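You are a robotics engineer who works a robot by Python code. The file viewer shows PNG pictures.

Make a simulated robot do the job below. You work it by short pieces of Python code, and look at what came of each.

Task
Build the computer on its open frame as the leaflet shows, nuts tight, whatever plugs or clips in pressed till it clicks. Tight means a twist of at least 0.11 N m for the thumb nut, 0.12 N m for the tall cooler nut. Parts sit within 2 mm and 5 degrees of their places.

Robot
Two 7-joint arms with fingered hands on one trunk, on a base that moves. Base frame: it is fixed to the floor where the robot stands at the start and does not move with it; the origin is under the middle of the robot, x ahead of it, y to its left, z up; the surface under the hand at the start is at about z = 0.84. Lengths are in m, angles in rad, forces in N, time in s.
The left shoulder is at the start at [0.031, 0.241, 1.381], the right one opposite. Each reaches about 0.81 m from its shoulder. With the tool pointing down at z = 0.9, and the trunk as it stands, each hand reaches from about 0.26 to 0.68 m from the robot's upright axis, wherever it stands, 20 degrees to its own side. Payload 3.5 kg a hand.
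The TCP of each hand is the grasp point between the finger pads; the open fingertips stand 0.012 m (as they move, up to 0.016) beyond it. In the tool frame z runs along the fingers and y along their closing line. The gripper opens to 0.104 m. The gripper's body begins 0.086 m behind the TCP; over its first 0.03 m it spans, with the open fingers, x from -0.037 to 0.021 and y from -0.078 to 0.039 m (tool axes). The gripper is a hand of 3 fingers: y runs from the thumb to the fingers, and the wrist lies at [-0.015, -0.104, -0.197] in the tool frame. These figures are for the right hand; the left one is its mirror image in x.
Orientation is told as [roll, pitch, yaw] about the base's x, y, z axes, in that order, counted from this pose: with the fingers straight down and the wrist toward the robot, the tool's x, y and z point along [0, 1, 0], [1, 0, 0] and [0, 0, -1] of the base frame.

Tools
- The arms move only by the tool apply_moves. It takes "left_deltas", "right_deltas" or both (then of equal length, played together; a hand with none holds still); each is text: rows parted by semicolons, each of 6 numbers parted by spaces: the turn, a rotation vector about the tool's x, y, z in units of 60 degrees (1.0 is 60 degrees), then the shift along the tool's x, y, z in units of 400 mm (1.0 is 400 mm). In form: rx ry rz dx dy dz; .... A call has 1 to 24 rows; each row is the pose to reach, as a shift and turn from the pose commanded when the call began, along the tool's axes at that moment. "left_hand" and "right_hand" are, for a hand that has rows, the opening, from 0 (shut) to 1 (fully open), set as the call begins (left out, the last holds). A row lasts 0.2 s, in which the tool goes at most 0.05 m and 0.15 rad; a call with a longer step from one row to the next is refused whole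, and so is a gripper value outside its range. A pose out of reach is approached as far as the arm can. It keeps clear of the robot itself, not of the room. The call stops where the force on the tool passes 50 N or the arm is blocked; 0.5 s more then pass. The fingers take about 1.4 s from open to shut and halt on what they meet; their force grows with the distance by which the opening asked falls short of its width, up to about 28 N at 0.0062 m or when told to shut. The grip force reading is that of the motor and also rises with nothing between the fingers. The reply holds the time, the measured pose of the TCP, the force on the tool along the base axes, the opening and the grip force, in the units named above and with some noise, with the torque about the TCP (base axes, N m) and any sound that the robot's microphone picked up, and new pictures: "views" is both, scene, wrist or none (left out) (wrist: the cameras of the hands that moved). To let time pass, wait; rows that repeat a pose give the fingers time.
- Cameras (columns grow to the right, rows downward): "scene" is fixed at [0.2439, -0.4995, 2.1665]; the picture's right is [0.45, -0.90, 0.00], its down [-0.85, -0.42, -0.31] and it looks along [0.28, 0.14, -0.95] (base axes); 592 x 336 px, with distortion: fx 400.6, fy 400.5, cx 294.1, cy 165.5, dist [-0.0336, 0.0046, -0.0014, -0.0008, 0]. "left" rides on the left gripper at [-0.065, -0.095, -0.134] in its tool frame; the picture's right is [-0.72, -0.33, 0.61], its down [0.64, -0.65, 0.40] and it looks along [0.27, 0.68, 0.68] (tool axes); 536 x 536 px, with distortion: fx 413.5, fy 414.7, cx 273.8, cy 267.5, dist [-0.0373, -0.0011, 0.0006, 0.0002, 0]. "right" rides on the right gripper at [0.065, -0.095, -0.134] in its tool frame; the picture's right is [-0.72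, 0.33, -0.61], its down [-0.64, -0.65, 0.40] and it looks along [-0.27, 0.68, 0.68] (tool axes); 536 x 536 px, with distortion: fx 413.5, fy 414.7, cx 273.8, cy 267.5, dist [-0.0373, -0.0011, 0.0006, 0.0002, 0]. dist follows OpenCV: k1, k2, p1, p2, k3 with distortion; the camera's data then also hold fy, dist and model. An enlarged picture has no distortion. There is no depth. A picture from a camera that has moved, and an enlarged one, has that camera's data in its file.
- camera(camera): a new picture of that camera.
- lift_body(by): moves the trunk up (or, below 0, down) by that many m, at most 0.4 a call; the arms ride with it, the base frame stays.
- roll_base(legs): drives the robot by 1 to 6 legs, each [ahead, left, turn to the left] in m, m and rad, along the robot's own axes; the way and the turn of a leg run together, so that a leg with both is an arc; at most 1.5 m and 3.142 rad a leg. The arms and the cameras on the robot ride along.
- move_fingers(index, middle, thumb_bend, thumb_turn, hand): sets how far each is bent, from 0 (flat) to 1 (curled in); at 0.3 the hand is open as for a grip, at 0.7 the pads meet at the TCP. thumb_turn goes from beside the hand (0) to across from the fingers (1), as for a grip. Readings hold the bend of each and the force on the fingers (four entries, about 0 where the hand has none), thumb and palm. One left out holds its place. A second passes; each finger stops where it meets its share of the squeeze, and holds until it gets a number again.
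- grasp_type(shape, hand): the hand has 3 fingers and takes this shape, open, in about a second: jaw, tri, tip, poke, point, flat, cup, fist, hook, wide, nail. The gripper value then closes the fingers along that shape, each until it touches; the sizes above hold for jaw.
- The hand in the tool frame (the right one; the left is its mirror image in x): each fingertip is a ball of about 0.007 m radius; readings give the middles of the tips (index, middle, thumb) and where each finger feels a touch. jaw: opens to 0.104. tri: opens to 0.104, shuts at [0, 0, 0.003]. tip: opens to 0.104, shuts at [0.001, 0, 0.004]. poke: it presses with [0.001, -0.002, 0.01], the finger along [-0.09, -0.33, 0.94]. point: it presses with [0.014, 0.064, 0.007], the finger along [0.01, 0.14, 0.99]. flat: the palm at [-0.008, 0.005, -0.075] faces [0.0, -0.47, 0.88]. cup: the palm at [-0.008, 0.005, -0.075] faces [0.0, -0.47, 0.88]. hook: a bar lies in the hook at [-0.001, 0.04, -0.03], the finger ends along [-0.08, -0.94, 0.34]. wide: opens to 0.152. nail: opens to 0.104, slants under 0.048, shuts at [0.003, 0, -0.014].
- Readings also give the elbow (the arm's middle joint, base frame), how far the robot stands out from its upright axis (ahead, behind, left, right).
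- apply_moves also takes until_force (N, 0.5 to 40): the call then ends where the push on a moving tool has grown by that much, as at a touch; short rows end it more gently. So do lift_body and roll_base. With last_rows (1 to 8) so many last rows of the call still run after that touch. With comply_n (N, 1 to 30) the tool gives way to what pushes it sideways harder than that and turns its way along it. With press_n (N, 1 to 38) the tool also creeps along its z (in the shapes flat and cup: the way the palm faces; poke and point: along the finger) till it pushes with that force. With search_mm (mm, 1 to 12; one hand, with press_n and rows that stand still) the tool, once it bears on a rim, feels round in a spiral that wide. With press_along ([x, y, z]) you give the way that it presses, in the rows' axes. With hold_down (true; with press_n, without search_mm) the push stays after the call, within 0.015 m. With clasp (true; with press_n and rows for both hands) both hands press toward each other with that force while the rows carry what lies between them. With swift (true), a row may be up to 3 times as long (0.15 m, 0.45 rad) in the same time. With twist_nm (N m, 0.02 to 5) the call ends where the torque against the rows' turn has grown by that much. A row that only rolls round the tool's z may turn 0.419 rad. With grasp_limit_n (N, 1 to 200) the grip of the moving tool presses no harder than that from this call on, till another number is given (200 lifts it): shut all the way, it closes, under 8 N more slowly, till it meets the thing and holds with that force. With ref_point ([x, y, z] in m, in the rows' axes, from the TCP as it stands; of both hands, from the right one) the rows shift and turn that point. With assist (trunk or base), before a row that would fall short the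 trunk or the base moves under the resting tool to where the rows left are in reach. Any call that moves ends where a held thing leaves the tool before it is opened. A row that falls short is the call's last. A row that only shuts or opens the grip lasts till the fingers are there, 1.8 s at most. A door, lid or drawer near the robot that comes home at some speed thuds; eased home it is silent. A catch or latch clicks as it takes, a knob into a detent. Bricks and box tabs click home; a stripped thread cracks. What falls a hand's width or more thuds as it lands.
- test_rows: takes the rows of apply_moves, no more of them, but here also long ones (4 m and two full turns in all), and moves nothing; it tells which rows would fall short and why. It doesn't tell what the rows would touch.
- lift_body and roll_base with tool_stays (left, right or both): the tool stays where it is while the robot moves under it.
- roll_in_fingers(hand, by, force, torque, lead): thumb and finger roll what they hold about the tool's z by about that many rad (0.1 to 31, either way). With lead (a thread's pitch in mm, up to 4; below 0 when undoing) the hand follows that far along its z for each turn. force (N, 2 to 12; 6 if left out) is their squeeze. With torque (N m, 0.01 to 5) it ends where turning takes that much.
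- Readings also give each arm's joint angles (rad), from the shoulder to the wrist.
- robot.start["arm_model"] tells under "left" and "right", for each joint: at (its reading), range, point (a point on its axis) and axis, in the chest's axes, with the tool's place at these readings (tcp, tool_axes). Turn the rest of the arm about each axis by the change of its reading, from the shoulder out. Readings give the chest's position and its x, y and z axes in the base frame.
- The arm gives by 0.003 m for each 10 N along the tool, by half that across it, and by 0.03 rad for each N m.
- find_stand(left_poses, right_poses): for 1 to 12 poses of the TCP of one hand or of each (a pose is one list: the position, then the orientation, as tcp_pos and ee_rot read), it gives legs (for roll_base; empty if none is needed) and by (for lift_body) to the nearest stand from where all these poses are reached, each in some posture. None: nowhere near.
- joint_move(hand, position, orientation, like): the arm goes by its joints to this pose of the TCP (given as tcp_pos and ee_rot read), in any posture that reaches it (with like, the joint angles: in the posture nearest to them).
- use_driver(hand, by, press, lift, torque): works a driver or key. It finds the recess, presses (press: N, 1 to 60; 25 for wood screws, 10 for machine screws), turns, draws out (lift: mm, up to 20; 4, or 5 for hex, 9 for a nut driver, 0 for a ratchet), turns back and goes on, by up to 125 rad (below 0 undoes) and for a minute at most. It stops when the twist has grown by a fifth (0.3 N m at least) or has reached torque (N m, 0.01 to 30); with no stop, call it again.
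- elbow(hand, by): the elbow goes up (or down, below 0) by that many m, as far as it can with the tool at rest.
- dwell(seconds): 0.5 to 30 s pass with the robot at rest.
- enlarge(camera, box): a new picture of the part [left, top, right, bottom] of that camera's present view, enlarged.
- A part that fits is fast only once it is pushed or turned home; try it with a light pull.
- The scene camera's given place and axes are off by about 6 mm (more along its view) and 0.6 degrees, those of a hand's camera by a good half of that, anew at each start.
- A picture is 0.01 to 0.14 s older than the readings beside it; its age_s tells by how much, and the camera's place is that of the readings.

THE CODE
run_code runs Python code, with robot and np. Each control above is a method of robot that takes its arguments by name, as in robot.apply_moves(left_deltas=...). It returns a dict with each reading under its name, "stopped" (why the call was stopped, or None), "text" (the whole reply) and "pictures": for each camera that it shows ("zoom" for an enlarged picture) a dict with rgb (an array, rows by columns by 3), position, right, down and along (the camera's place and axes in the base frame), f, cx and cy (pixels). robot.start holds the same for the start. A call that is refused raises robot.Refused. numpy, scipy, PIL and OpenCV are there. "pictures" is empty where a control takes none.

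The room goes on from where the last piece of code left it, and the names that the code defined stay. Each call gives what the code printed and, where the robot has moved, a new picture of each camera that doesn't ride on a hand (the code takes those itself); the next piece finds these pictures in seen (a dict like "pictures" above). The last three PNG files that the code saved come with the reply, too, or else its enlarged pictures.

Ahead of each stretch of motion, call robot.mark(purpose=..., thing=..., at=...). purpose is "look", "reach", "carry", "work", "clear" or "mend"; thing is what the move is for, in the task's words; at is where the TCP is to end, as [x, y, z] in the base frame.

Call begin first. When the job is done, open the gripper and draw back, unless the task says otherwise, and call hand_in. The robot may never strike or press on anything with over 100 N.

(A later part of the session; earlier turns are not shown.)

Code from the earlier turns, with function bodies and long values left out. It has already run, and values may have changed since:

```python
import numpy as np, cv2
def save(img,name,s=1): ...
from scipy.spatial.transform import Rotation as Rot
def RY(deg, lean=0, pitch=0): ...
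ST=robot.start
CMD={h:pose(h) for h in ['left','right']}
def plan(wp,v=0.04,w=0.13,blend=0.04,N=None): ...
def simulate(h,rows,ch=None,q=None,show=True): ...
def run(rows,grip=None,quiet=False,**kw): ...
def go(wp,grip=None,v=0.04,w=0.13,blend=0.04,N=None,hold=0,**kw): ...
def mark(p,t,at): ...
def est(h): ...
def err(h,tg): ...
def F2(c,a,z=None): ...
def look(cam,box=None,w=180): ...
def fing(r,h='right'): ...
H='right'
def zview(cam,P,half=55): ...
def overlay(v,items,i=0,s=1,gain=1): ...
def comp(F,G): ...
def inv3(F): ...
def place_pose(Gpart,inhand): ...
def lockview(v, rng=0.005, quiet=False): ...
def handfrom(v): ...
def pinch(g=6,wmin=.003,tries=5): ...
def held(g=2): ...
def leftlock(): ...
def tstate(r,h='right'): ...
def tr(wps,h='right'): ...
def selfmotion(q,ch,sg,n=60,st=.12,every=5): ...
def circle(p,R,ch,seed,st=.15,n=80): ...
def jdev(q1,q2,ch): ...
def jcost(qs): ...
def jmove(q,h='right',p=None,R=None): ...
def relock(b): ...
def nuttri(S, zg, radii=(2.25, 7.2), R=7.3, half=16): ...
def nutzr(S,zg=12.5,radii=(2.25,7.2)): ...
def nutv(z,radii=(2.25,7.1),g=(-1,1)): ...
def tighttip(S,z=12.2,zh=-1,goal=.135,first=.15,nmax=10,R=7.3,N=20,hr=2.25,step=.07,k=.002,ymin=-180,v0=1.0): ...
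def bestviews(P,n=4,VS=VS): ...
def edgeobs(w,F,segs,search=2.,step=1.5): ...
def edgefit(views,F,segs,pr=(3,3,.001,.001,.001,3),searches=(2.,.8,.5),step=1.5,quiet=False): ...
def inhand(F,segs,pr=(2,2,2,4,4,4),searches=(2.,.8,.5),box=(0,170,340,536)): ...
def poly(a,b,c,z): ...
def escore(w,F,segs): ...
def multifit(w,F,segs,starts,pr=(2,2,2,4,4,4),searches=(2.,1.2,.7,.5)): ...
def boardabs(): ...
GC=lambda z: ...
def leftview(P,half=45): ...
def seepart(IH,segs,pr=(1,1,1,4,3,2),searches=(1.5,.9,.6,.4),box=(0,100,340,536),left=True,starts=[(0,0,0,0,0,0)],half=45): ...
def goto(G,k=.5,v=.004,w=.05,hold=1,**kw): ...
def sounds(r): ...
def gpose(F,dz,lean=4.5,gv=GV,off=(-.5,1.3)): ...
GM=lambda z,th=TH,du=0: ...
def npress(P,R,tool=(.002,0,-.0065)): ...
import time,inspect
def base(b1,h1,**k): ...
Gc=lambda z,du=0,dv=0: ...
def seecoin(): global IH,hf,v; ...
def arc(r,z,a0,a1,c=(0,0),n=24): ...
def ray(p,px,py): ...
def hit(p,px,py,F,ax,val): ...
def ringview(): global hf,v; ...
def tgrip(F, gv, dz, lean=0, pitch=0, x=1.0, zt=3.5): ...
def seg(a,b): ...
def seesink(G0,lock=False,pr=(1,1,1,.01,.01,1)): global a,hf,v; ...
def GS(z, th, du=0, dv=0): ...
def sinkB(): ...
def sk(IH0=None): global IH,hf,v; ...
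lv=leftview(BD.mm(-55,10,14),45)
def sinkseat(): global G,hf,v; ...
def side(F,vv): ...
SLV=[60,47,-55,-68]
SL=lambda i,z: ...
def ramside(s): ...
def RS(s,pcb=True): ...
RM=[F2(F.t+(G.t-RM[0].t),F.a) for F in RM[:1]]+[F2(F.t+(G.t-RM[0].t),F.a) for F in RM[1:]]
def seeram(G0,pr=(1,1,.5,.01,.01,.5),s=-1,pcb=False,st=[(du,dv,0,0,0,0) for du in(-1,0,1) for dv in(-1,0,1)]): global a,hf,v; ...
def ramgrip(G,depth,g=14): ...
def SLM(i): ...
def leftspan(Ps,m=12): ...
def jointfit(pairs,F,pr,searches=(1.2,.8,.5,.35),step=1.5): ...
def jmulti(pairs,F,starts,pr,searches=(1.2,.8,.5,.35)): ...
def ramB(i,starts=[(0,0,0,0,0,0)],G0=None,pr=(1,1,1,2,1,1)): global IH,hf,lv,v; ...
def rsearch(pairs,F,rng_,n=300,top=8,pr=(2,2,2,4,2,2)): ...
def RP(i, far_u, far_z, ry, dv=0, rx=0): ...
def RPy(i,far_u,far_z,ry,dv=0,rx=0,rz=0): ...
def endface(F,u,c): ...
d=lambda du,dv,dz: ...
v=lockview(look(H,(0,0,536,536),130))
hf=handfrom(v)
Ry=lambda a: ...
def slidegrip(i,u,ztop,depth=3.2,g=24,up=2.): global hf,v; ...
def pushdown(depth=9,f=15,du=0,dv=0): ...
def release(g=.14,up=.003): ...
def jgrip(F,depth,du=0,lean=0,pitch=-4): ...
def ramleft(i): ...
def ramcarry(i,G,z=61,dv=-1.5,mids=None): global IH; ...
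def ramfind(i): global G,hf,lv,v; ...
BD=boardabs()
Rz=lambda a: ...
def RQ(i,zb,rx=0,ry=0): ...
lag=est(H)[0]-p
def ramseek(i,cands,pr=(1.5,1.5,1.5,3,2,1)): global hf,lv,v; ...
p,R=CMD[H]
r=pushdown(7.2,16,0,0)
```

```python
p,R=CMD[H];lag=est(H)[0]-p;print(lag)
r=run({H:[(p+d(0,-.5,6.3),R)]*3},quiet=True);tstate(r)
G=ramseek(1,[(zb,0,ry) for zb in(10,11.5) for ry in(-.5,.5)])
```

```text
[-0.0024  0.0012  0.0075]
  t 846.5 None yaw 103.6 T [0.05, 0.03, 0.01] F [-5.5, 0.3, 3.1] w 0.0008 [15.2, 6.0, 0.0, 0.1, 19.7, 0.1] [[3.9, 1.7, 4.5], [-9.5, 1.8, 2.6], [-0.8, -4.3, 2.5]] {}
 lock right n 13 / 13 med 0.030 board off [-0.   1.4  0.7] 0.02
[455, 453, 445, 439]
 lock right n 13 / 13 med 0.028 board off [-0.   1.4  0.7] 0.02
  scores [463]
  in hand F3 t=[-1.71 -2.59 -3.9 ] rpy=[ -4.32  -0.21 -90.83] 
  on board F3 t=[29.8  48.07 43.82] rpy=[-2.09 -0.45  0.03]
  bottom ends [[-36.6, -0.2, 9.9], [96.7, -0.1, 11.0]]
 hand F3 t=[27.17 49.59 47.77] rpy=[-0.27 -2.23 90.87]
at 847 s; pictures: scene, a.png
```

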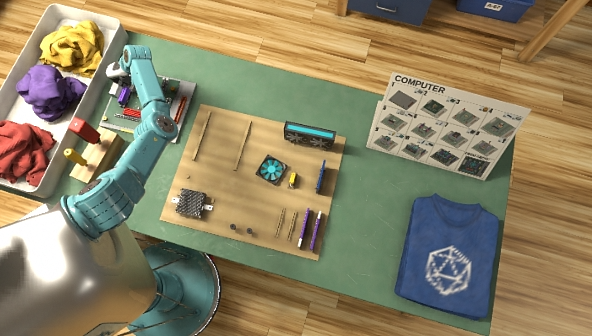

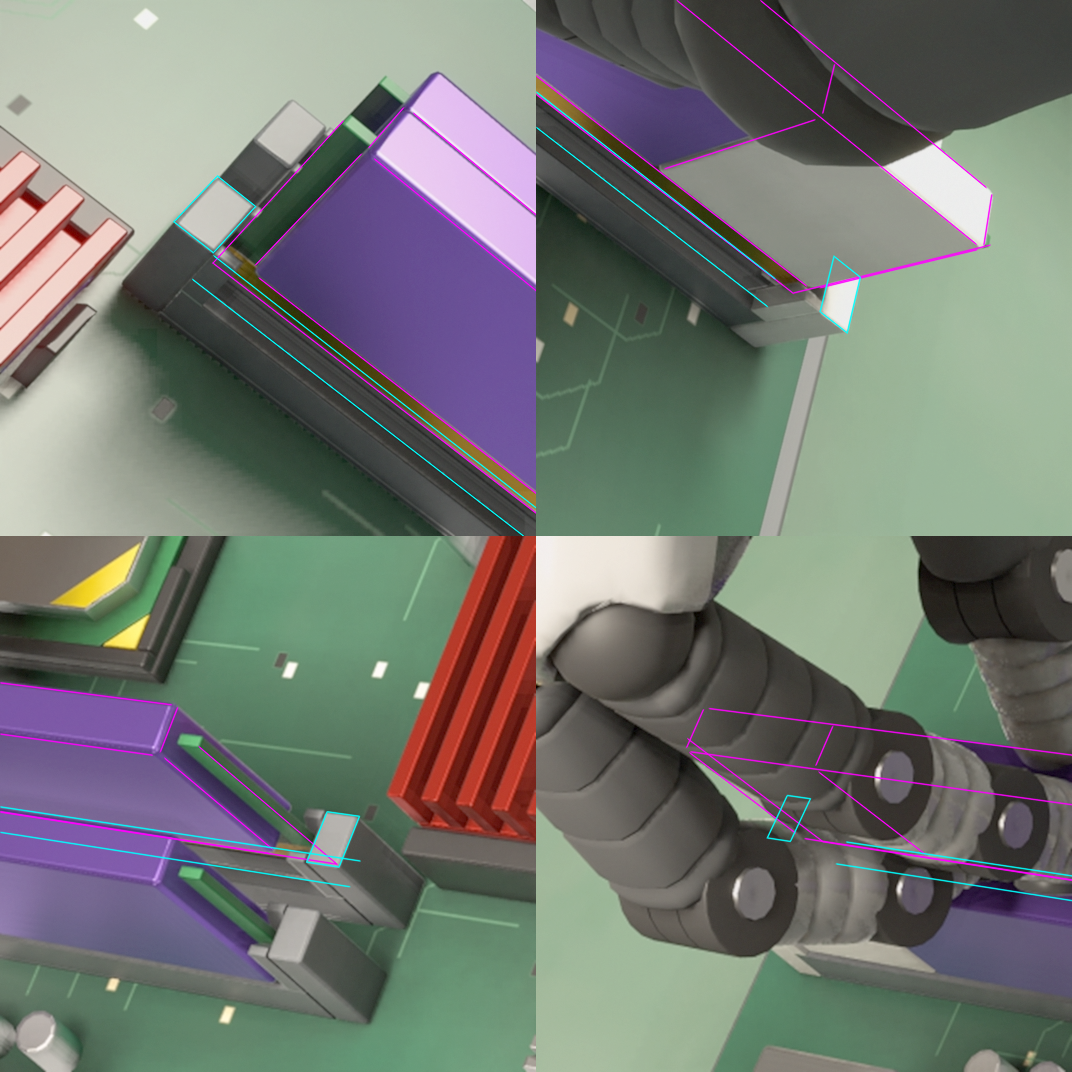

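```python
p,R=CMD[H]
r=run({H:[(p+d(-1.3,-1.3,1.5),R)]*2},quiet=True);tstate(r)
r=run({H:[CMD[H]]*2},grip={H:.085},grasp_limit_n=200,quiet=True);tstate(r);fing(r)
G=ramseek(1,[(zb,rx,ry) for zb in(2.5,5.5,10) for ry in(-1.5,0,1.5) for rx in(0,3)])
```

```text
t 847.0 None yaw 103.5 T [0.04, 0.03, 0.0] F [-2.7, 0.0, 0.7] w 0.0008 [14.2, 6.1, 0.0, 0.1, 19.2, 0.1] [[4.1, 1.9, 4.1], [-10.7, 2.6, 2.6], [-1.3, -5.6, 3.0]] {}
  t 848.5 None yaw 103.4 T [0.04, -0.02, 0.03] F [-0.9, 0.9, 0.0] w 0.0091 [0.0, 0.0, 0.1, 0.0, 0.0, 0.0] [] {}
    [0.65, 0.67, 0.66, 1.0] [[0.0044, 0.0113, 0.0038], [-0.0106, 0.0112, 0.0038], [0.0004, -0.0128, 0.0034]] [0.0, 0.0, 0.1, 0.0, 0.0, 0.0] None
 lock right n 14 / 14 med 0.020 board off [ 0.5 -0.1 -1.2] -0.01
[467, 441, 439, 430, 428, 366, 360, 306]
 lock right n 14 / 14 med 0.019 board off [ 0.5 -0.1 -1.2] -0.01
  scores [430]
  in hand F3 t=[-1.48 -1.58 -3.33] rpy=[ -1.62   0.19 -90.64] 
  on board F3 t=[29.45 46.3  44.3 ] rpy=[ 0.48 -0.22  0.14]
  bottom ends [[-37.1, -0.6, 10.6], [96.3, -0.3, 11.2]]
 hand F3 t=[27.83 47.63 47.67] rpy=[-0.44 -2.09 90.78]
at 849 s; pictures: scene, a.png
```

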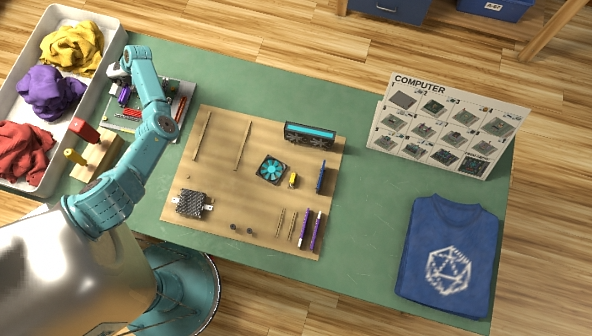

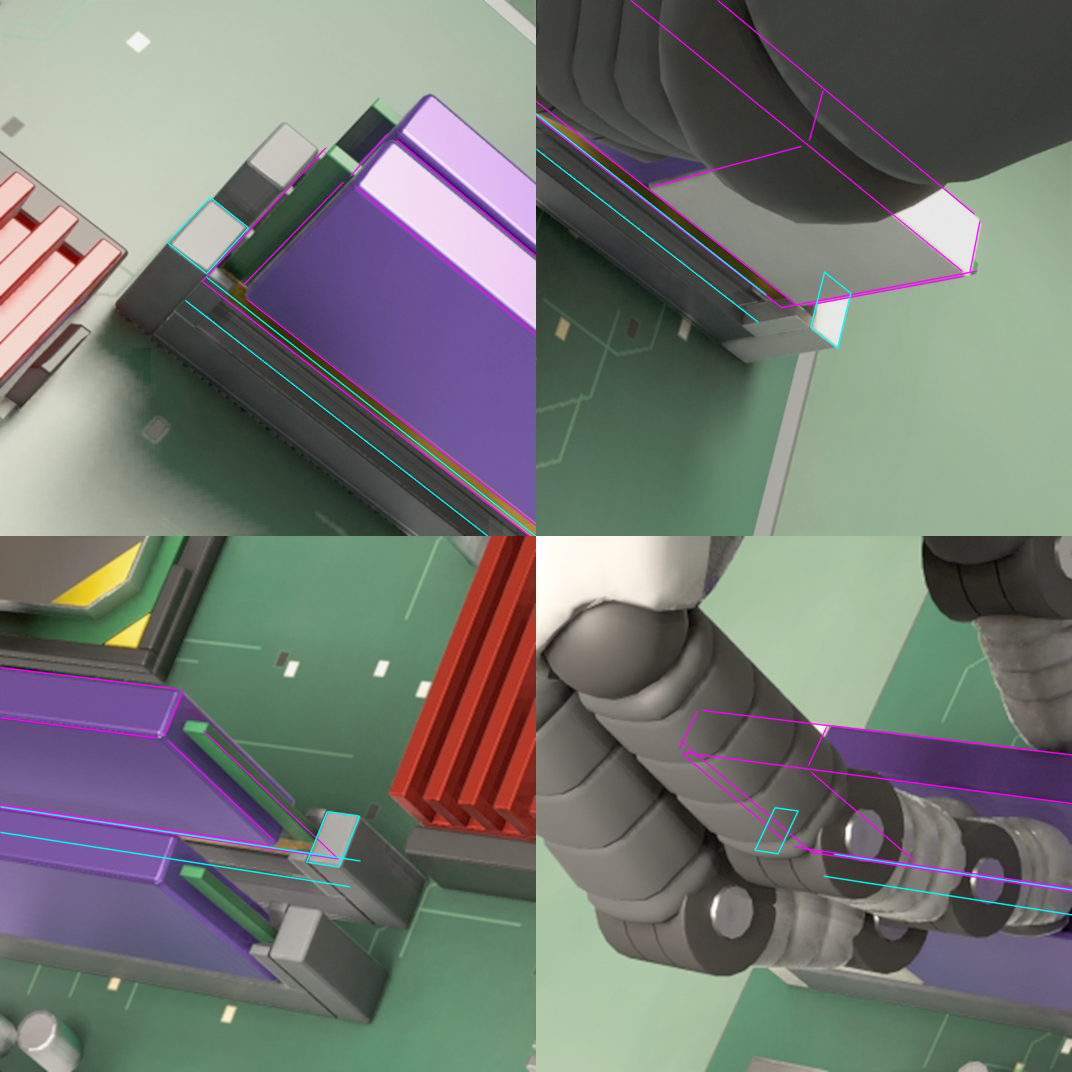

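```python
def topset(i,ztop,u=30):
    global v,hf
    p,R=CMD[H];h_=comp(inv3(BD),hf).t*1e3;up=ztop+13.3+2.5-h_[2]
    r=run({H:[(p+d(0,0,up*.55),R),(p+d(0,0,up),R)]},quiet=True)
    P=p+d(u-2.7-h_[0],SLV[i]-6.3-h_[1],up)
    r=run({H:[(P,R)]*3},grip={H:0},grasp_limit_n=200,quiet=True);tstate(r);fing(r)
    v=lockview(look(H,(0,0,536,536),130));hf=handfrom(v);print(' hand',comp(inv3(BD),hf))
    a=zview(H,hf.t-[0,0,.012],60);b=zview('left',hf.t-[0,0,.012],22);save(np.hstack([overlay(a,[],gain=1.4),overlay(b,[],gain=1.4)]),'a.png')
topset(1,44.2)
```

```text
t 850.4 None yaw 103.4 T [0.02, -0.01, -0.01] F [-1.2, 0.7, -0.2] w 0.0 [0.0, 0.0, 0.0, 0.1, 0.1, 0.0] [] {}
    [0.71, 0.71, 0.71, 1.0] [[0.0065, 0.0024, 0.004], [-0.009, 0.0024, 0.003], [-0.0012, -0.0024, 0.0019]] [0.0, 0.0, 0.0, 0.1, 0.1, 0.0] None
 lock right n 15 / 15 med 0.027 board off [ 0.4 -0.   0.3] 0.02
 hand F3 t=[26.97 39.39 61.21] rpy=[-0.45 -2.1  90.77]
at 850 s; pictures: scene, a.png
```

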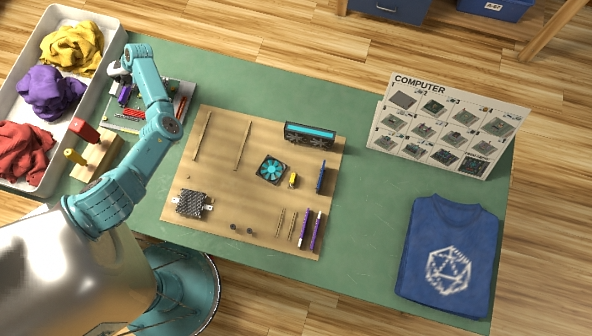

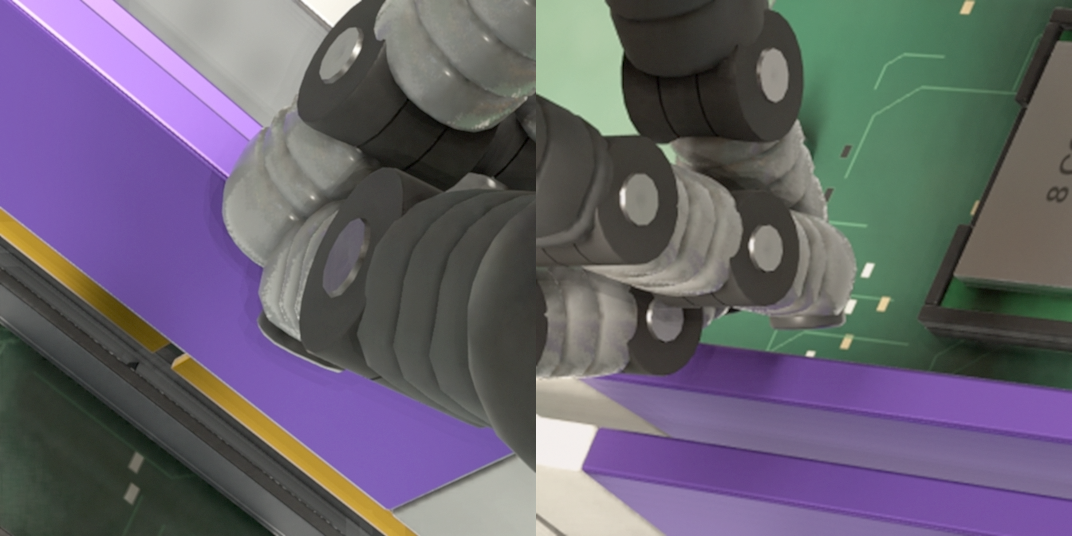

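```python
p,R=CMD[H];W=[(p+d(.3,3.5,-.5),R),(p+d(.3,5.8,-1.5),R)]+[(p+d(.2,5.7,-1.5-2*k),R) for k in range(1,6)]
r=run({H:W+[W[-1]]},until_force=9,quiet=True);tstate(r);fing(r);print(sounds(r))
G=ramseek(1,[(zb,rx,ry) for zb in(1,3,5.5,8,10.5) for ry in(-1.5,0,1.5) for rx in(0,)])
```

```text
t 852.2 None yaw 103.5 T [0.01, 0.07, 0.02] F [-0.1, -0.8, 4.9] w 0.0 [0.1, 0.0, 0.1, 0.1, 0.0, 0.0] [] {}
    [0.71, 0.72, 0.73, 1.0] [[0.0064, 0.0015, 0.0031], [-0.0126, 0.0018, 0.003], [-0.0024, -0.0016, 0.001]] [0.1, 0.0, 0.1, 0.1, 0.0, 0.0] None
[]
 lock right n 14 / 14 med 0.026 board off [ 1.   0.1 -1.4] -0.05
[401, 385, 384, 378, 374, 353, 345, 344]
 lock right n 14 / 14 med 0.026 board off [ 1.   0.  -1.4] -0.05
  scores [373]
  in hand F3 t=[  0.79  -2.15 -17.45] rpy=[ -5.11   0.7  -90.59] 
  on board F3 t=[29.58 48.4  35.11] rpy=[-2.81  0.3   0.18]
  bottom ends [[-37.3, -0.4, 2.1], [96.1, -0.0, 1.4]]
 hand F3 t=[27.32 46.88 52.51] rpy=[-0.43 -2.29 90.75]
at 852 s; pictures: scene, a.png
```

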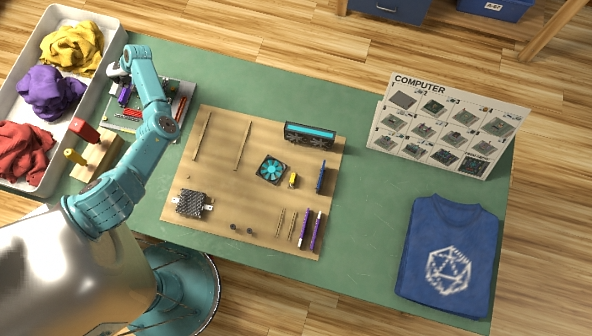

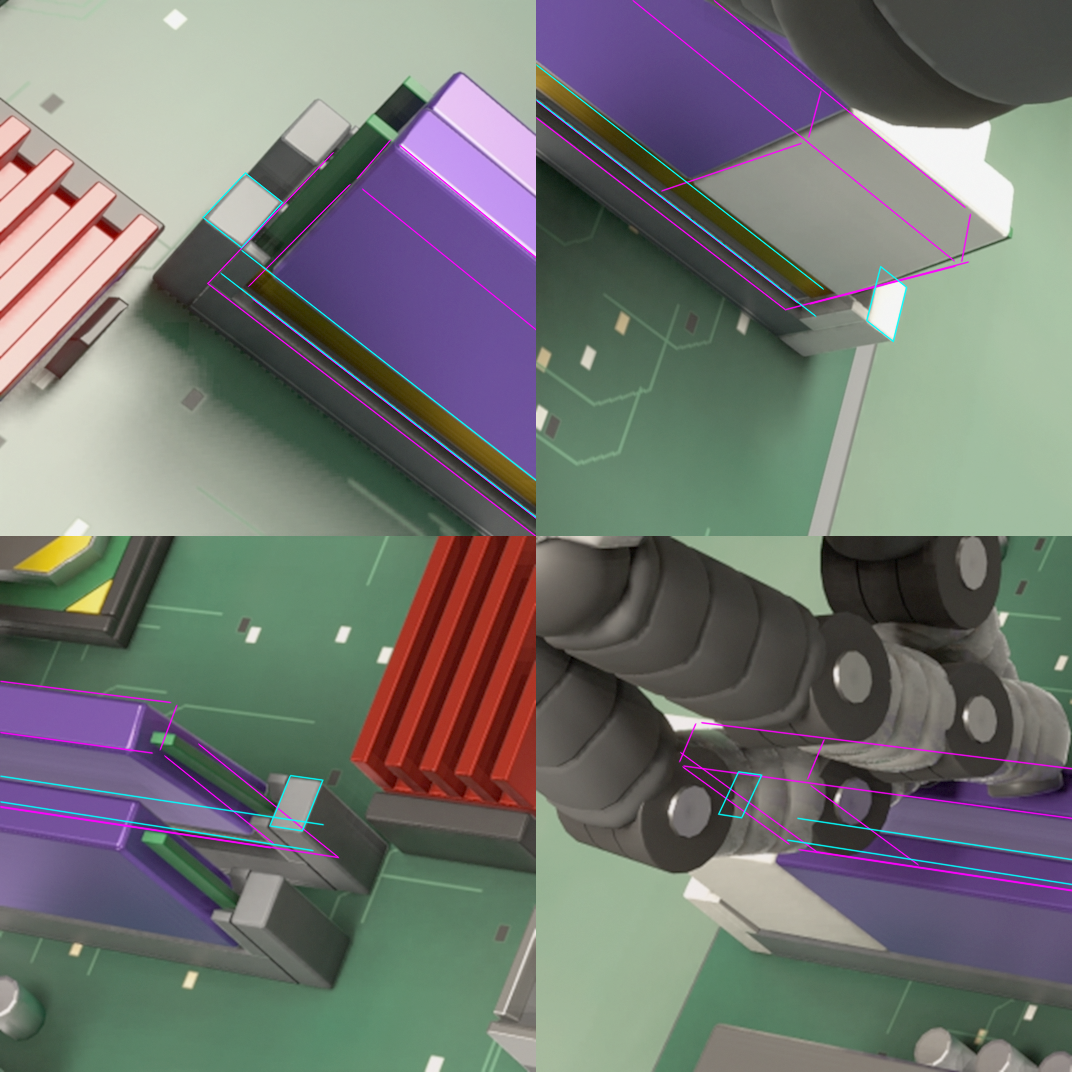

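```python
G=ramseek(1,[(zb,rx,ry) for zb in(5.5,7,8.5) for ry in(-1,0,1) for rx in(-3,-6)])
```

```text
lock right n 14 / 14 med 0.026 board off [ 1.   0.  -1.4] -0.04
[507, 481, 474, 456, 455, 450, 448, 441]
 lock right n 14 / 14 med 0.026 board off [ 1.   0.  -1.4] -0.04
  scores [487]
  in hand F3 t=[  2.37  -1.38 -10.71] rpy=[ -9.23   0.12 -90.59] 
  on board F3 t=[28.74 49.7  41.91] rpy=[-6.93 -0.28  0.15]
  bottom ends [[-37.8, -1.5, 8.4], [95.6, -1.2, 9.1]]
 hand F3 t=[27.32 46.88 52.51] rpy=[-0.43 -2.29 90.75]
at 852 s; pictures: a.png
```

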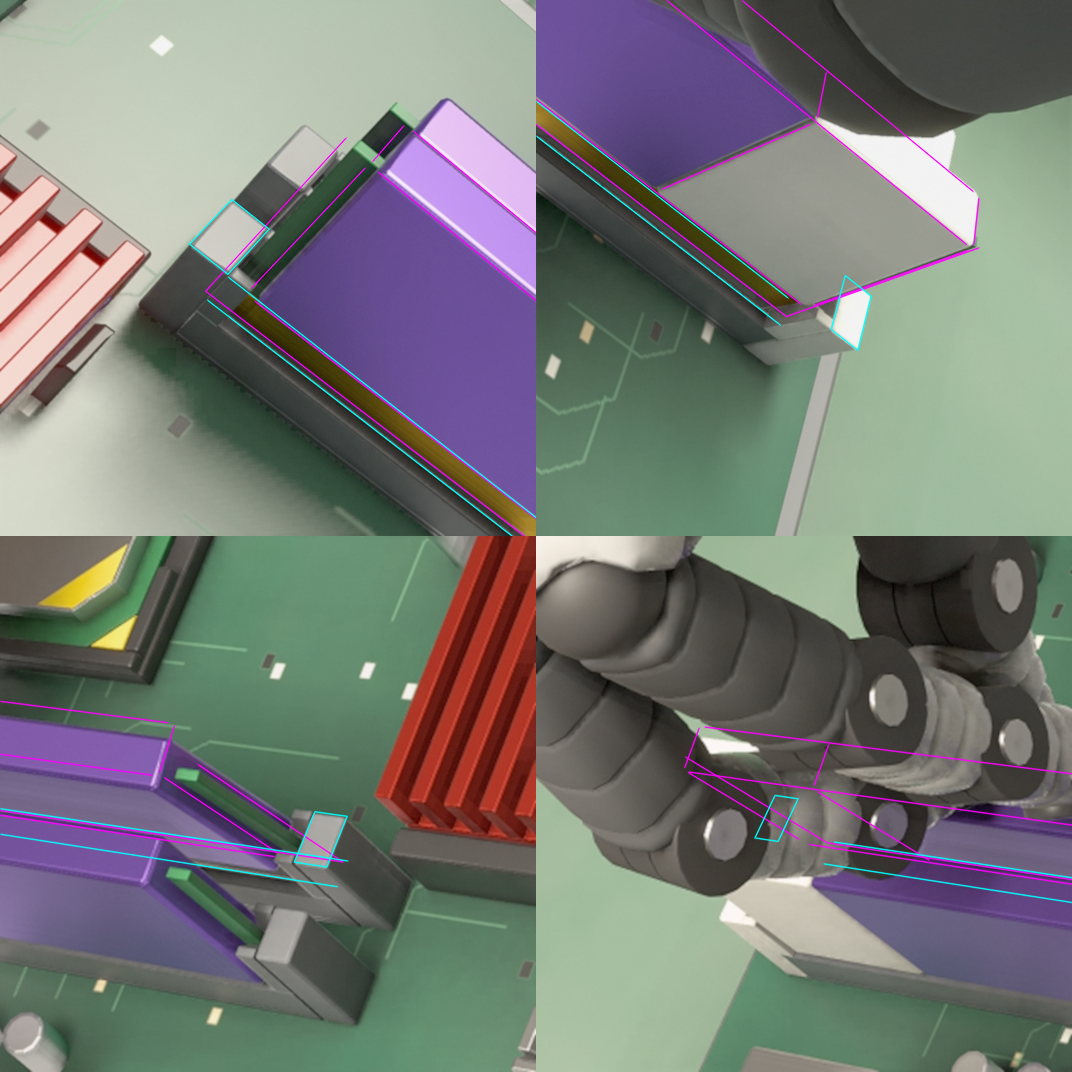

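```python
mark('mend','RAM stick',BD.mm(27,43,46))
p,R=CMD[H];W=[(p+d(0,-3.4*s,-.8*s),R) for s in(.35,.7,1,1)]
r=run({H:W},quiet=True);tstate(r);fing(r);print(sounds(r))
G=ramseek(1,[(zb,rx,ry) for zb in(2.5,4.5,6.5) for ry in(-1,1) for rx in(0,-3,-6)])
```

```text
t 853.1 None yaw 103.5 T [0.01, 0.05, 0.02] F [0.7, -0.9, 4.5] w 0.0 [0.0, 0.0, 0.0, 0.1, 0.0, 0.0] [] {}
    [0.71, 0.72, 0.73, 1.0] [[0.0064, 0.0015, 0.0031], [-0.0126, 0.0018, 0.003], [-0.0024, -0.0016, 0.001]] [0.0, 0.0, 0.0, 0.1, 0.0, 0.0] None
[]
 lock right n 14 / 14 med 0.033 board off [0.6 0.7 0.4] 0.01
[511, 511, 505, 488, 486, 464, 390, 338]
 lock right n 14 / 14 med 0.033 board off [0.6 0.7 0.4] 0.01
  scores [518]
  in hand F3 t=[  3.56  -2.27 -12.03] rpy=[ -5.28  -0.46 -90.82] 
  on board F3 t=[29.44 48.26 39.8 ] rpy=[-2.86 -0.92 -0.08]
  bottom ends [[-36.7, -0.3, 5.4], [96.6, -0.5, 7.5]]
 hand F3 t=[27.12 44.17 51.65] rpy=[-0.49 -2.42 90.78]
at 853 s; pictures: scene, a.png
```

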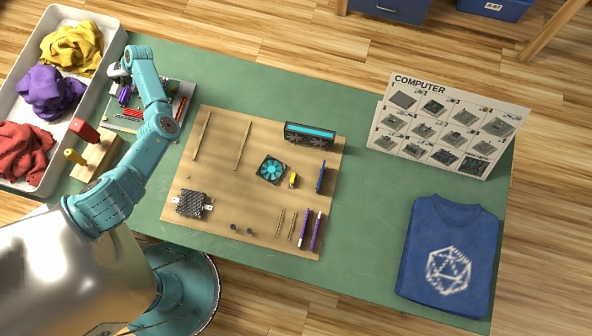

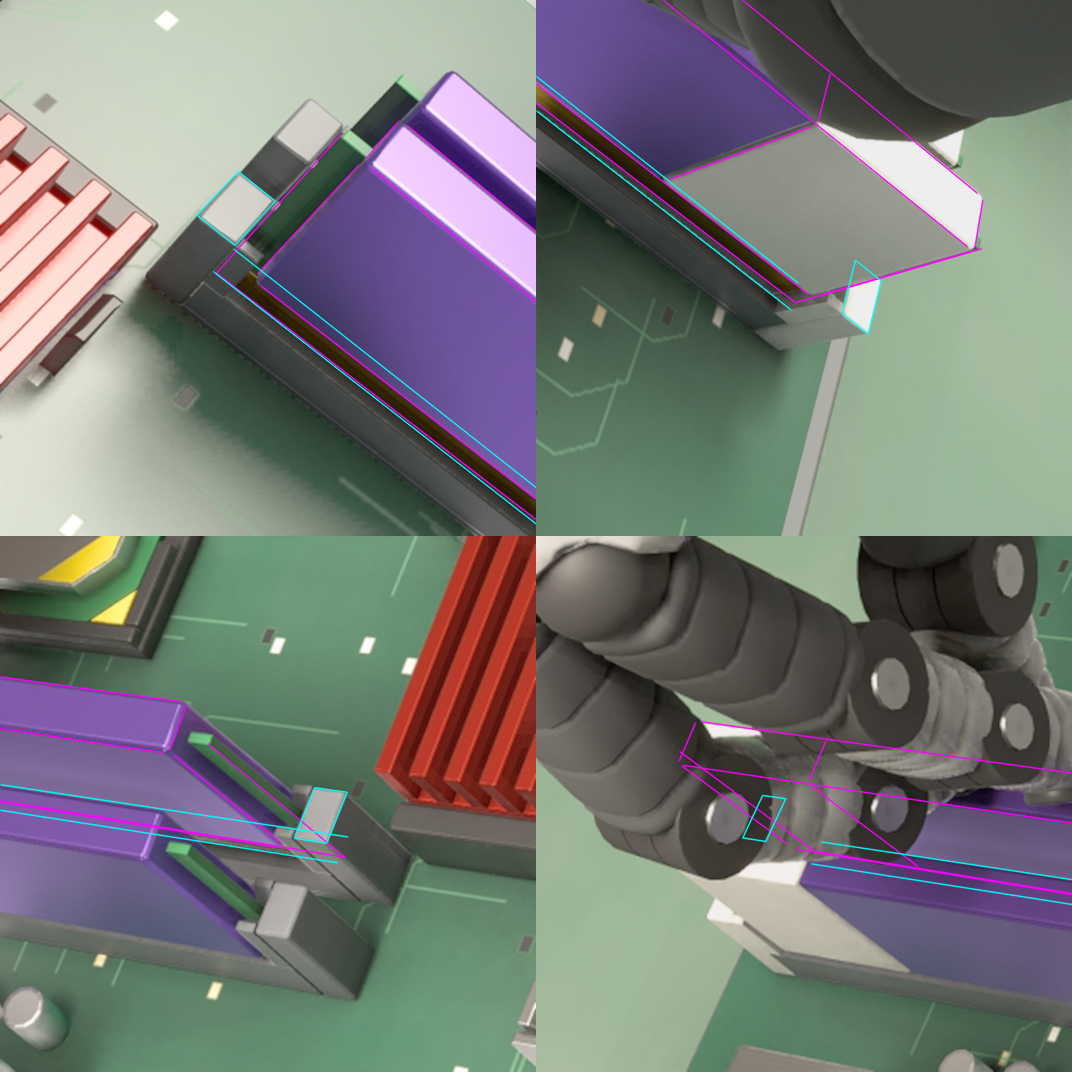

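```python
mark('work','RAM stick',BD.mm(27,43,46))
p,R=CMD[H];W=[(p+d(-.1*k,-min(1.6,.6*k),-1.8*k),R) for k in range(1,7)]
r=run({H:W+[W[-1]]},until_force=13,quiet=True);tstate(r);fing(r);print(sounds(r))
G=ramseek(1,[(zb,rx,ry) for zb in(.7,2.5,5) for ry in(-1,0,1) for rx in(0,-2)])
```

```text
t 854.6 None yaw 103.4 T [0.01, 0.12, 0.0] F [0.1, -0.4, 13.6] w 0.0 [0.0, 0.1, 0.0, 0.0, 0.0, 0.0] [] {'heard': 'snap'}
    [0.72, 0.72, 0.73, 1.0] [[0.0061, 0.0003, 0.0028], [-0.0126, 0.0018, 0.003], [-0.0024, -0.0016, 0.001]] [0.0, 0.1, 0.0, 0.0, 0.0, 0.0] None
['heard: snap']
 lock right n 14 / 14 med 0.029 board off [ 1.2  0.1 -1.4] -0.04
[387, 382, 378, 375, 365, 365, 331, 326]
 lock right n 14 / 14 med 0.029 board off [ 1.2  0.1 -1.4] -0.04
  scores [391]
  in hand F3 t=[  2.77  -2.38 -11.64] rpy=[ -2.46   0.68 -90.74] 
  on board F3 t=[29.85 46.56 34.45] rpy=[ 0.13 -0.09 -0.06]
  bottom ends [[-36.8, -0.3, 0.9], [96.6, -0.4, 1.1]]
 hand F3 t=[27.34 43.23 45.92] rpy=[-0.8  -2.58 90.68]
at 855 s; pictures: scene, a.png
```

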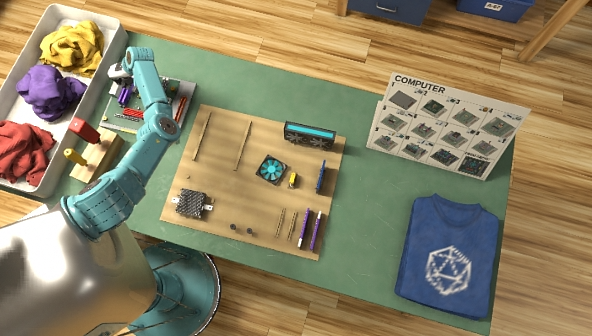

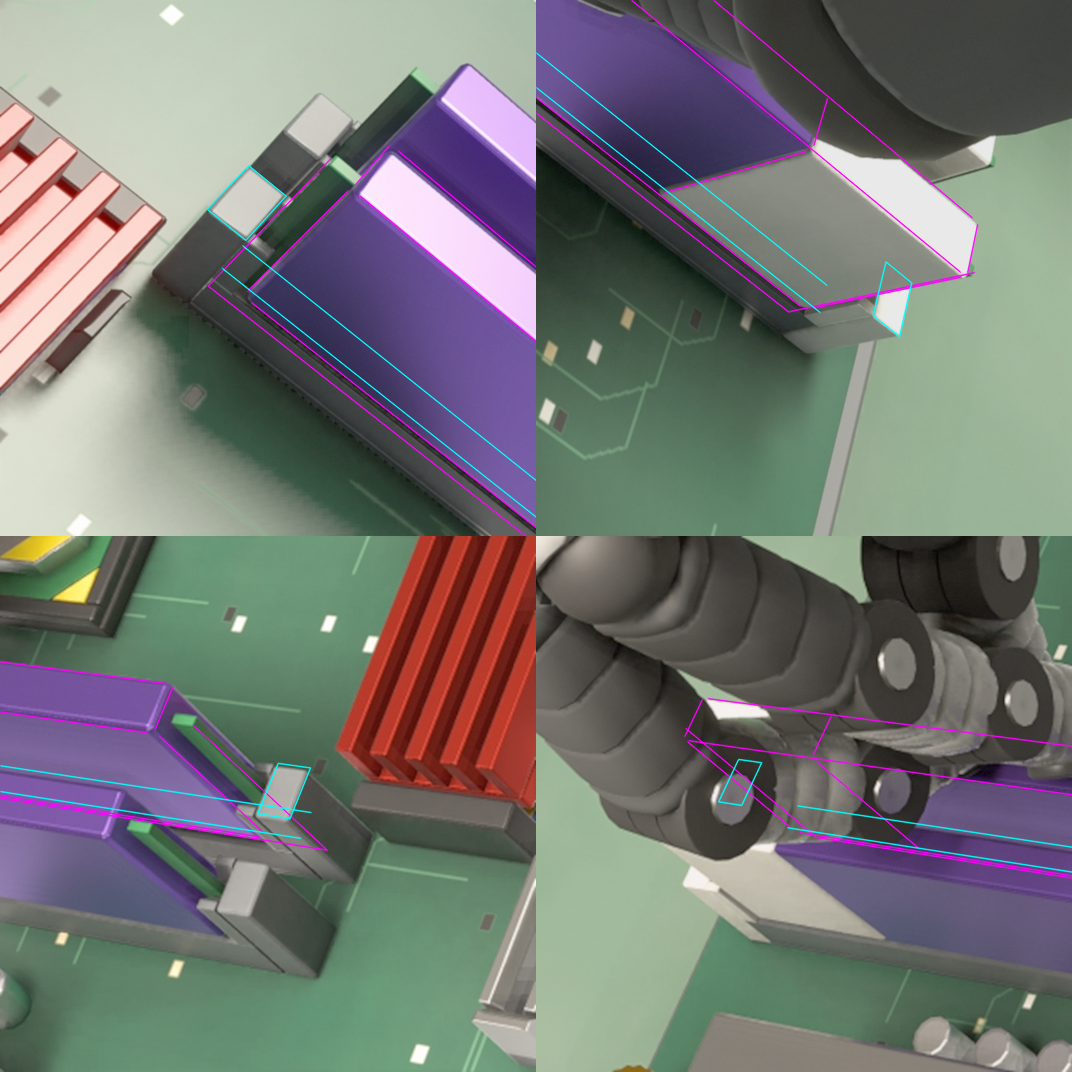

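```python
def jgrip(F,depth,du=0,lean=0,pitch=-3.5):
    R=RY((F.a+90+180)%360-180,lean,pitch);return (F.mm(du,0,-depth)-R@np.array([-1.0,-.7,3.0])/1e3,R)
p0,R0=CMD[H];P,R=jgrip(RM[2],-13);print(P,RM[2])
wps=[(p0+[0,0,.05],R0),(np.array([.61,.10,.95]),RY(55)),(np.array([.58,-.2,.95]),RY(-20)),(P+[0.012,.025,.045],RY(-72,0,-2)),(P,R)]
rows=plan({H:wps},.045,.145,.04);q=simulate(H,rows[H]);print(len(rows[H]));tr(rows[H][:24]);tr(rows[H][::2]+[jgrip(RM[2],4)])
```

```text
[ 0.4579 -0.4342  0.8949] F3 t=[ 456.8  -433.94  878.88] rpy=[   0.     0.  -167.9]
right rows 25 err 0.0001 margin 0.27 clear 0.074 ram row 24 elbow [ 0.1541 -0.2326  1.0858] q [-0.7  -0.06  1.45  1.84  0.1  -1.33  1.15]
25
every row is in reach
right hand would fall short: row 13, 14 (row 13: joint 7 at its end (1 is at the shoulder); short by 0.022 m and 2.653 rad; another posture of the arm reaches the last pose; with assist the robot looks for a place from which the rows are in reach)
at 855 s; pictures: scene
```

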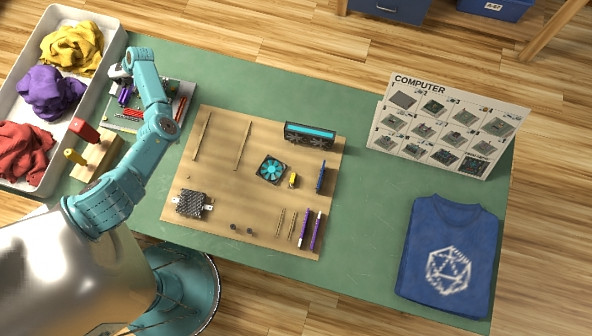

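```python
def rowtxt(rows,base):
    p0,R0=base;o=[];prev=np.zeros(3)
    for p,R in rows:
        w=Rot.from_matrix(R0.T@R).as_rotvec();n=np.linalg.norm(w)
        if n>1e-6:
            w2=w*(1-2*np.pi/n)
            if np.linalg.norm(w2-prev)<np.linalg.norm(w-prev): w=w2
        prev=w;o.append(' '.join('%.6f'%x for x in np.r_[w/np.radians(60),R0.T@(np.asarray(p)-p0)/.4]))
    return '; '.join(o)
rows=plan({H:wps},.045,.145,.04,N=23);print(max(Rot.from_matrix(a[1].T@b[1]).magnitude() for a,b in zip(rows[H],rows[H][1:])),max(np.linalg.norm(a[0]-b[0]) for a,b in zip(rows[H],rows[H][1:])))
rows=plan({H:wps},.045,.145,.04,N=24);print(max(Rot.from_matrix(a[1].T@b[1]).magnitude() for a,b in zip(rows[H],rows[H][1:])),max(np.linalg.norm(a[0]-b[0]) for a,b in zip(rows[H],rows[H][1:])))
tr(rows[H]);tr(rows[H][::2]+[jgrip(RM[2],4)])
```

```text
0.15694440609008273 0.043262352355332094
0.14999996334273394 0.041348088976777574
every row is in reach
every row is in reach
at 855 s; pictures: scene
```

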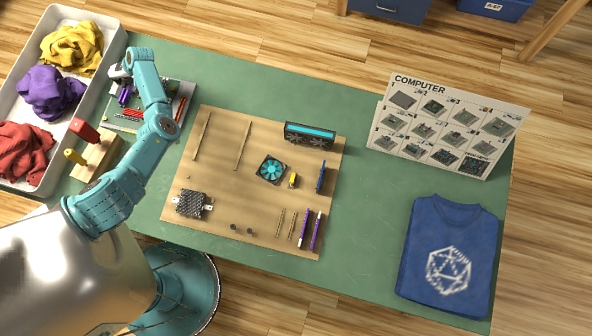

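```python
mark('reach','RAM stick',jgrip(RM[2],4)[0])
wps=[(p0+[0,0,.018],R0),(p0+[-.003,-.02,.05],RY(92)),(np.array([.61,.10,.95]),RY(50)),(np.array([.58,-.2,.95]),RY(-20)),(P+[0.012,.025,.045],RY(-69,0,-2)),(P,R)]
rows=plan({H:wps},.045,.145,.04,N=24);mx=max(Rot.from_matrix(a[1].T@b[1]).magnitude() for a,b in zip(rows[H],rows[H][1:]));print(mx,rows[H][0][0]-p0,rows[H][1][0]-p0);tr(rows[H])
assert mx<.1495
r=run({H:[(p0+[0,0,.006],R0)]},quiet=True) if False else None
r=run(rows,grip={H:.16});print(sounds(r));err(H,CMD[H]);fing(r)
BD=boardabs();leftlock()
G=seeram(RM[2],st=[(du,dv,0,0,0,0) for du in(-3,-1.5,0,1.5,3) for dv in(-1.5,0,1.5)])
```

```text
0.1439196508192904 [-0.0005 -0.0033  0.0215] [-0.0024 -0.0177  0.0416]
every row is in reach
t 859.8 stopped None {}
  right [ 0.4572 -0.436   0.8949] [  0.3  -3.4 -78. ] F [0.3, 0.0, 0.5] T [0.0, -0.01, 0.02] w 0.0157 g 0.2 el [0.1463, -0.264, 1.1206]
[]
  err right [-0.2 -1.6  0.3  2.8 -5.6 -1.4]
    [0.63, 0.64, 0.63, 1.0] [[0.0057, 0.0147, 0.0054], [-0.0115, 0.0153, 0.0037], [-0.0007, -0.0172, 0.0025]] [0.1, 0.0, 0.0, 0.1, 0.1, 0.0] None
  left says F3 t=[ 0.19  0.16 -0.41] rpy=[-0.01  0.06 -0.06] 14
 lock left n 14 / 14 med 0.035 board off [ 0.2 -0.1 -0.6] -0.01
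  scores [242, 227, 227, 227, 227, 179, 179, 178, 177, 177, 118, 115, 100, 100, 94]
F3 t=[ 456.45 -434.62  879.88] rpy=[   0.     -0.   -167.97] 
 hand in stick frame F3 t=[-0.97  1.42 15.36] rpy=[ 0.35 -3.41 89.97]
at 860 s; pictures: scene, a.png
```

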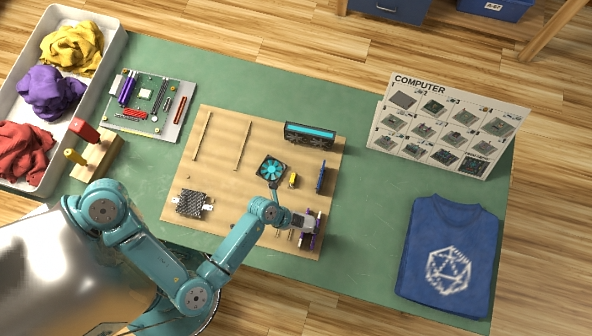

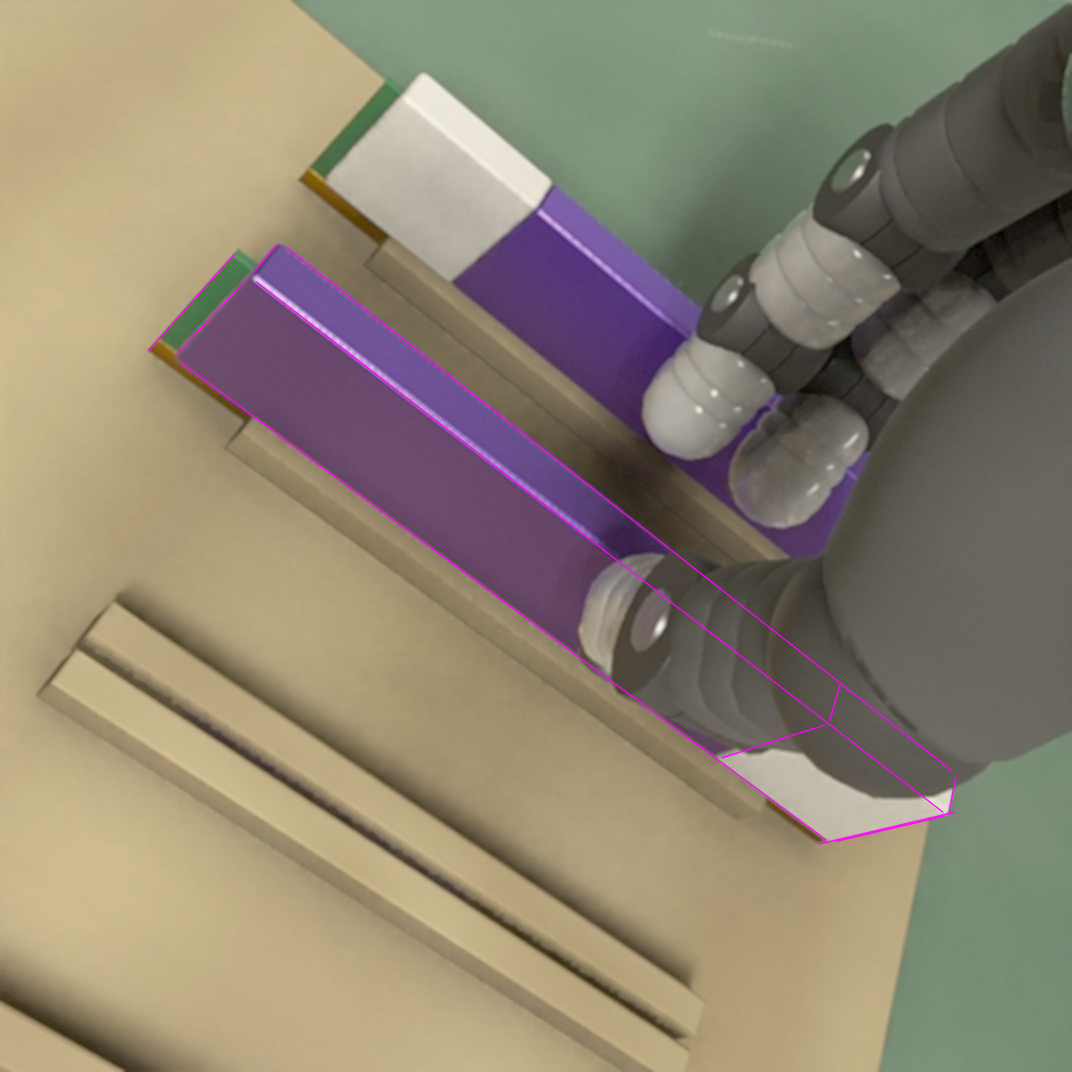

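```python
RM[3]=F2(RM[3].t+(G.t-RM[2].t)*[1,1,0],RM[3].a)
r=ramgrip(G,4.5,20);G=seeram(G,pr=(1,1,.5,2,1,1),st=[(0,0,0,0,0,0),(0,.7,0,0,0,0),(0,-.7,0,0,0,0)])
IH=comp(inv3(hf),F2(G.t,G.a));p0,R0=CMD[H];P,R=place_pose(SL(3,58),IH);mark('carry','RAM stick',place_pose(SL(3,34),IH)[0])
if held(8):
    r=go({H:[(p0+[0,0,.062],R0)]},v=.022,quiet=True);tstate(r)
    p0,R0=CMD[H]
    wps=[(p0+[.04,.09,.012],RY(-55,0,-2)),(np.array([.57,-.17,.955]),RY(-10)),(np.array([.62,.06,.955]),RY(60)),(P+[-.002,-.025,.022],RY(96,0,-3)),(P,R)]
    rows=plan({H:wps},.045,.145,.04,N=24);mx=max(Rot.from_matrix(a[1].T@b[1]).magnitude() for a,b in zip(rows[H],rows[H][1:]));print(mx);simulate(H,rows[H]);tr(rows[H])
```

```text
t 860.7 None yaw -77.9 T [0.0, 0.0, -0.02] F [-0.2, -0.2, 0.6] w 0.0157 [0.0, 0.1, 0.0, 0.0, 0.0, 0.0] [] {}
F3 t=[-1.53 -0.23 -2.65] rpy=[ 0.32 -3.43 90.06]
t 862.7 stopped None {}
  right [ 0.4567 -0.4359  0.8773] [  0.2  -3.4 -78.1] F [-1.6, -1.3, 1.0] T [-0.07, -0.01, -0.01] w 0.002 g 20.2 el [0.1507, -0.26, 1.1153]
    [0.69, 0.7, 0.67, 1.0] [[0.0084, 0.006, 0.0041], [-0.0102, 0.0064, 0.0028], [0.001, -0.0095, 0.0023]] [13.8, 5.5, 0.0, 0.0, 17.9, 0.0] [[0.0092, 0.0022, 0.0039], [-0.0107, 0.0021, 0.0033], [0.001, -0.0053, 0.0021]]
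True
  scores [179, 178, 77]
F3 t=[ 456.73 -433.57  879.34] rpy=[   0.51   -0.07 -167.94] 
 hand in stick frame F3 t=[-0.    1.62 -1.79] rpy=[ 0.36 -2.94 89.82]
  t 864.0 None yaw -77.9 T [0.0, 0.01, 0.01] F [-0.1, -0.1, -0.8] w 0.002 [12.8, 5.9, 0.1, 0.0, 18.9, 0.0] [[8.1, 0.4, 4.5], [-12.2, 4.0, 2.9], [-0.1, -5.5, 3.0]] {}
0.14006127318284395
right rows 24 err 0.0419 margin 0.00 clear 0.121 ram row 0 elbow [ 0.5458 -0.0652  1.3266] q [-1.15  1.96  0.45  1.43  2.86 -0.43 -1.49]
every row is in reach
at 864 s; pictures: scene, a.png
```

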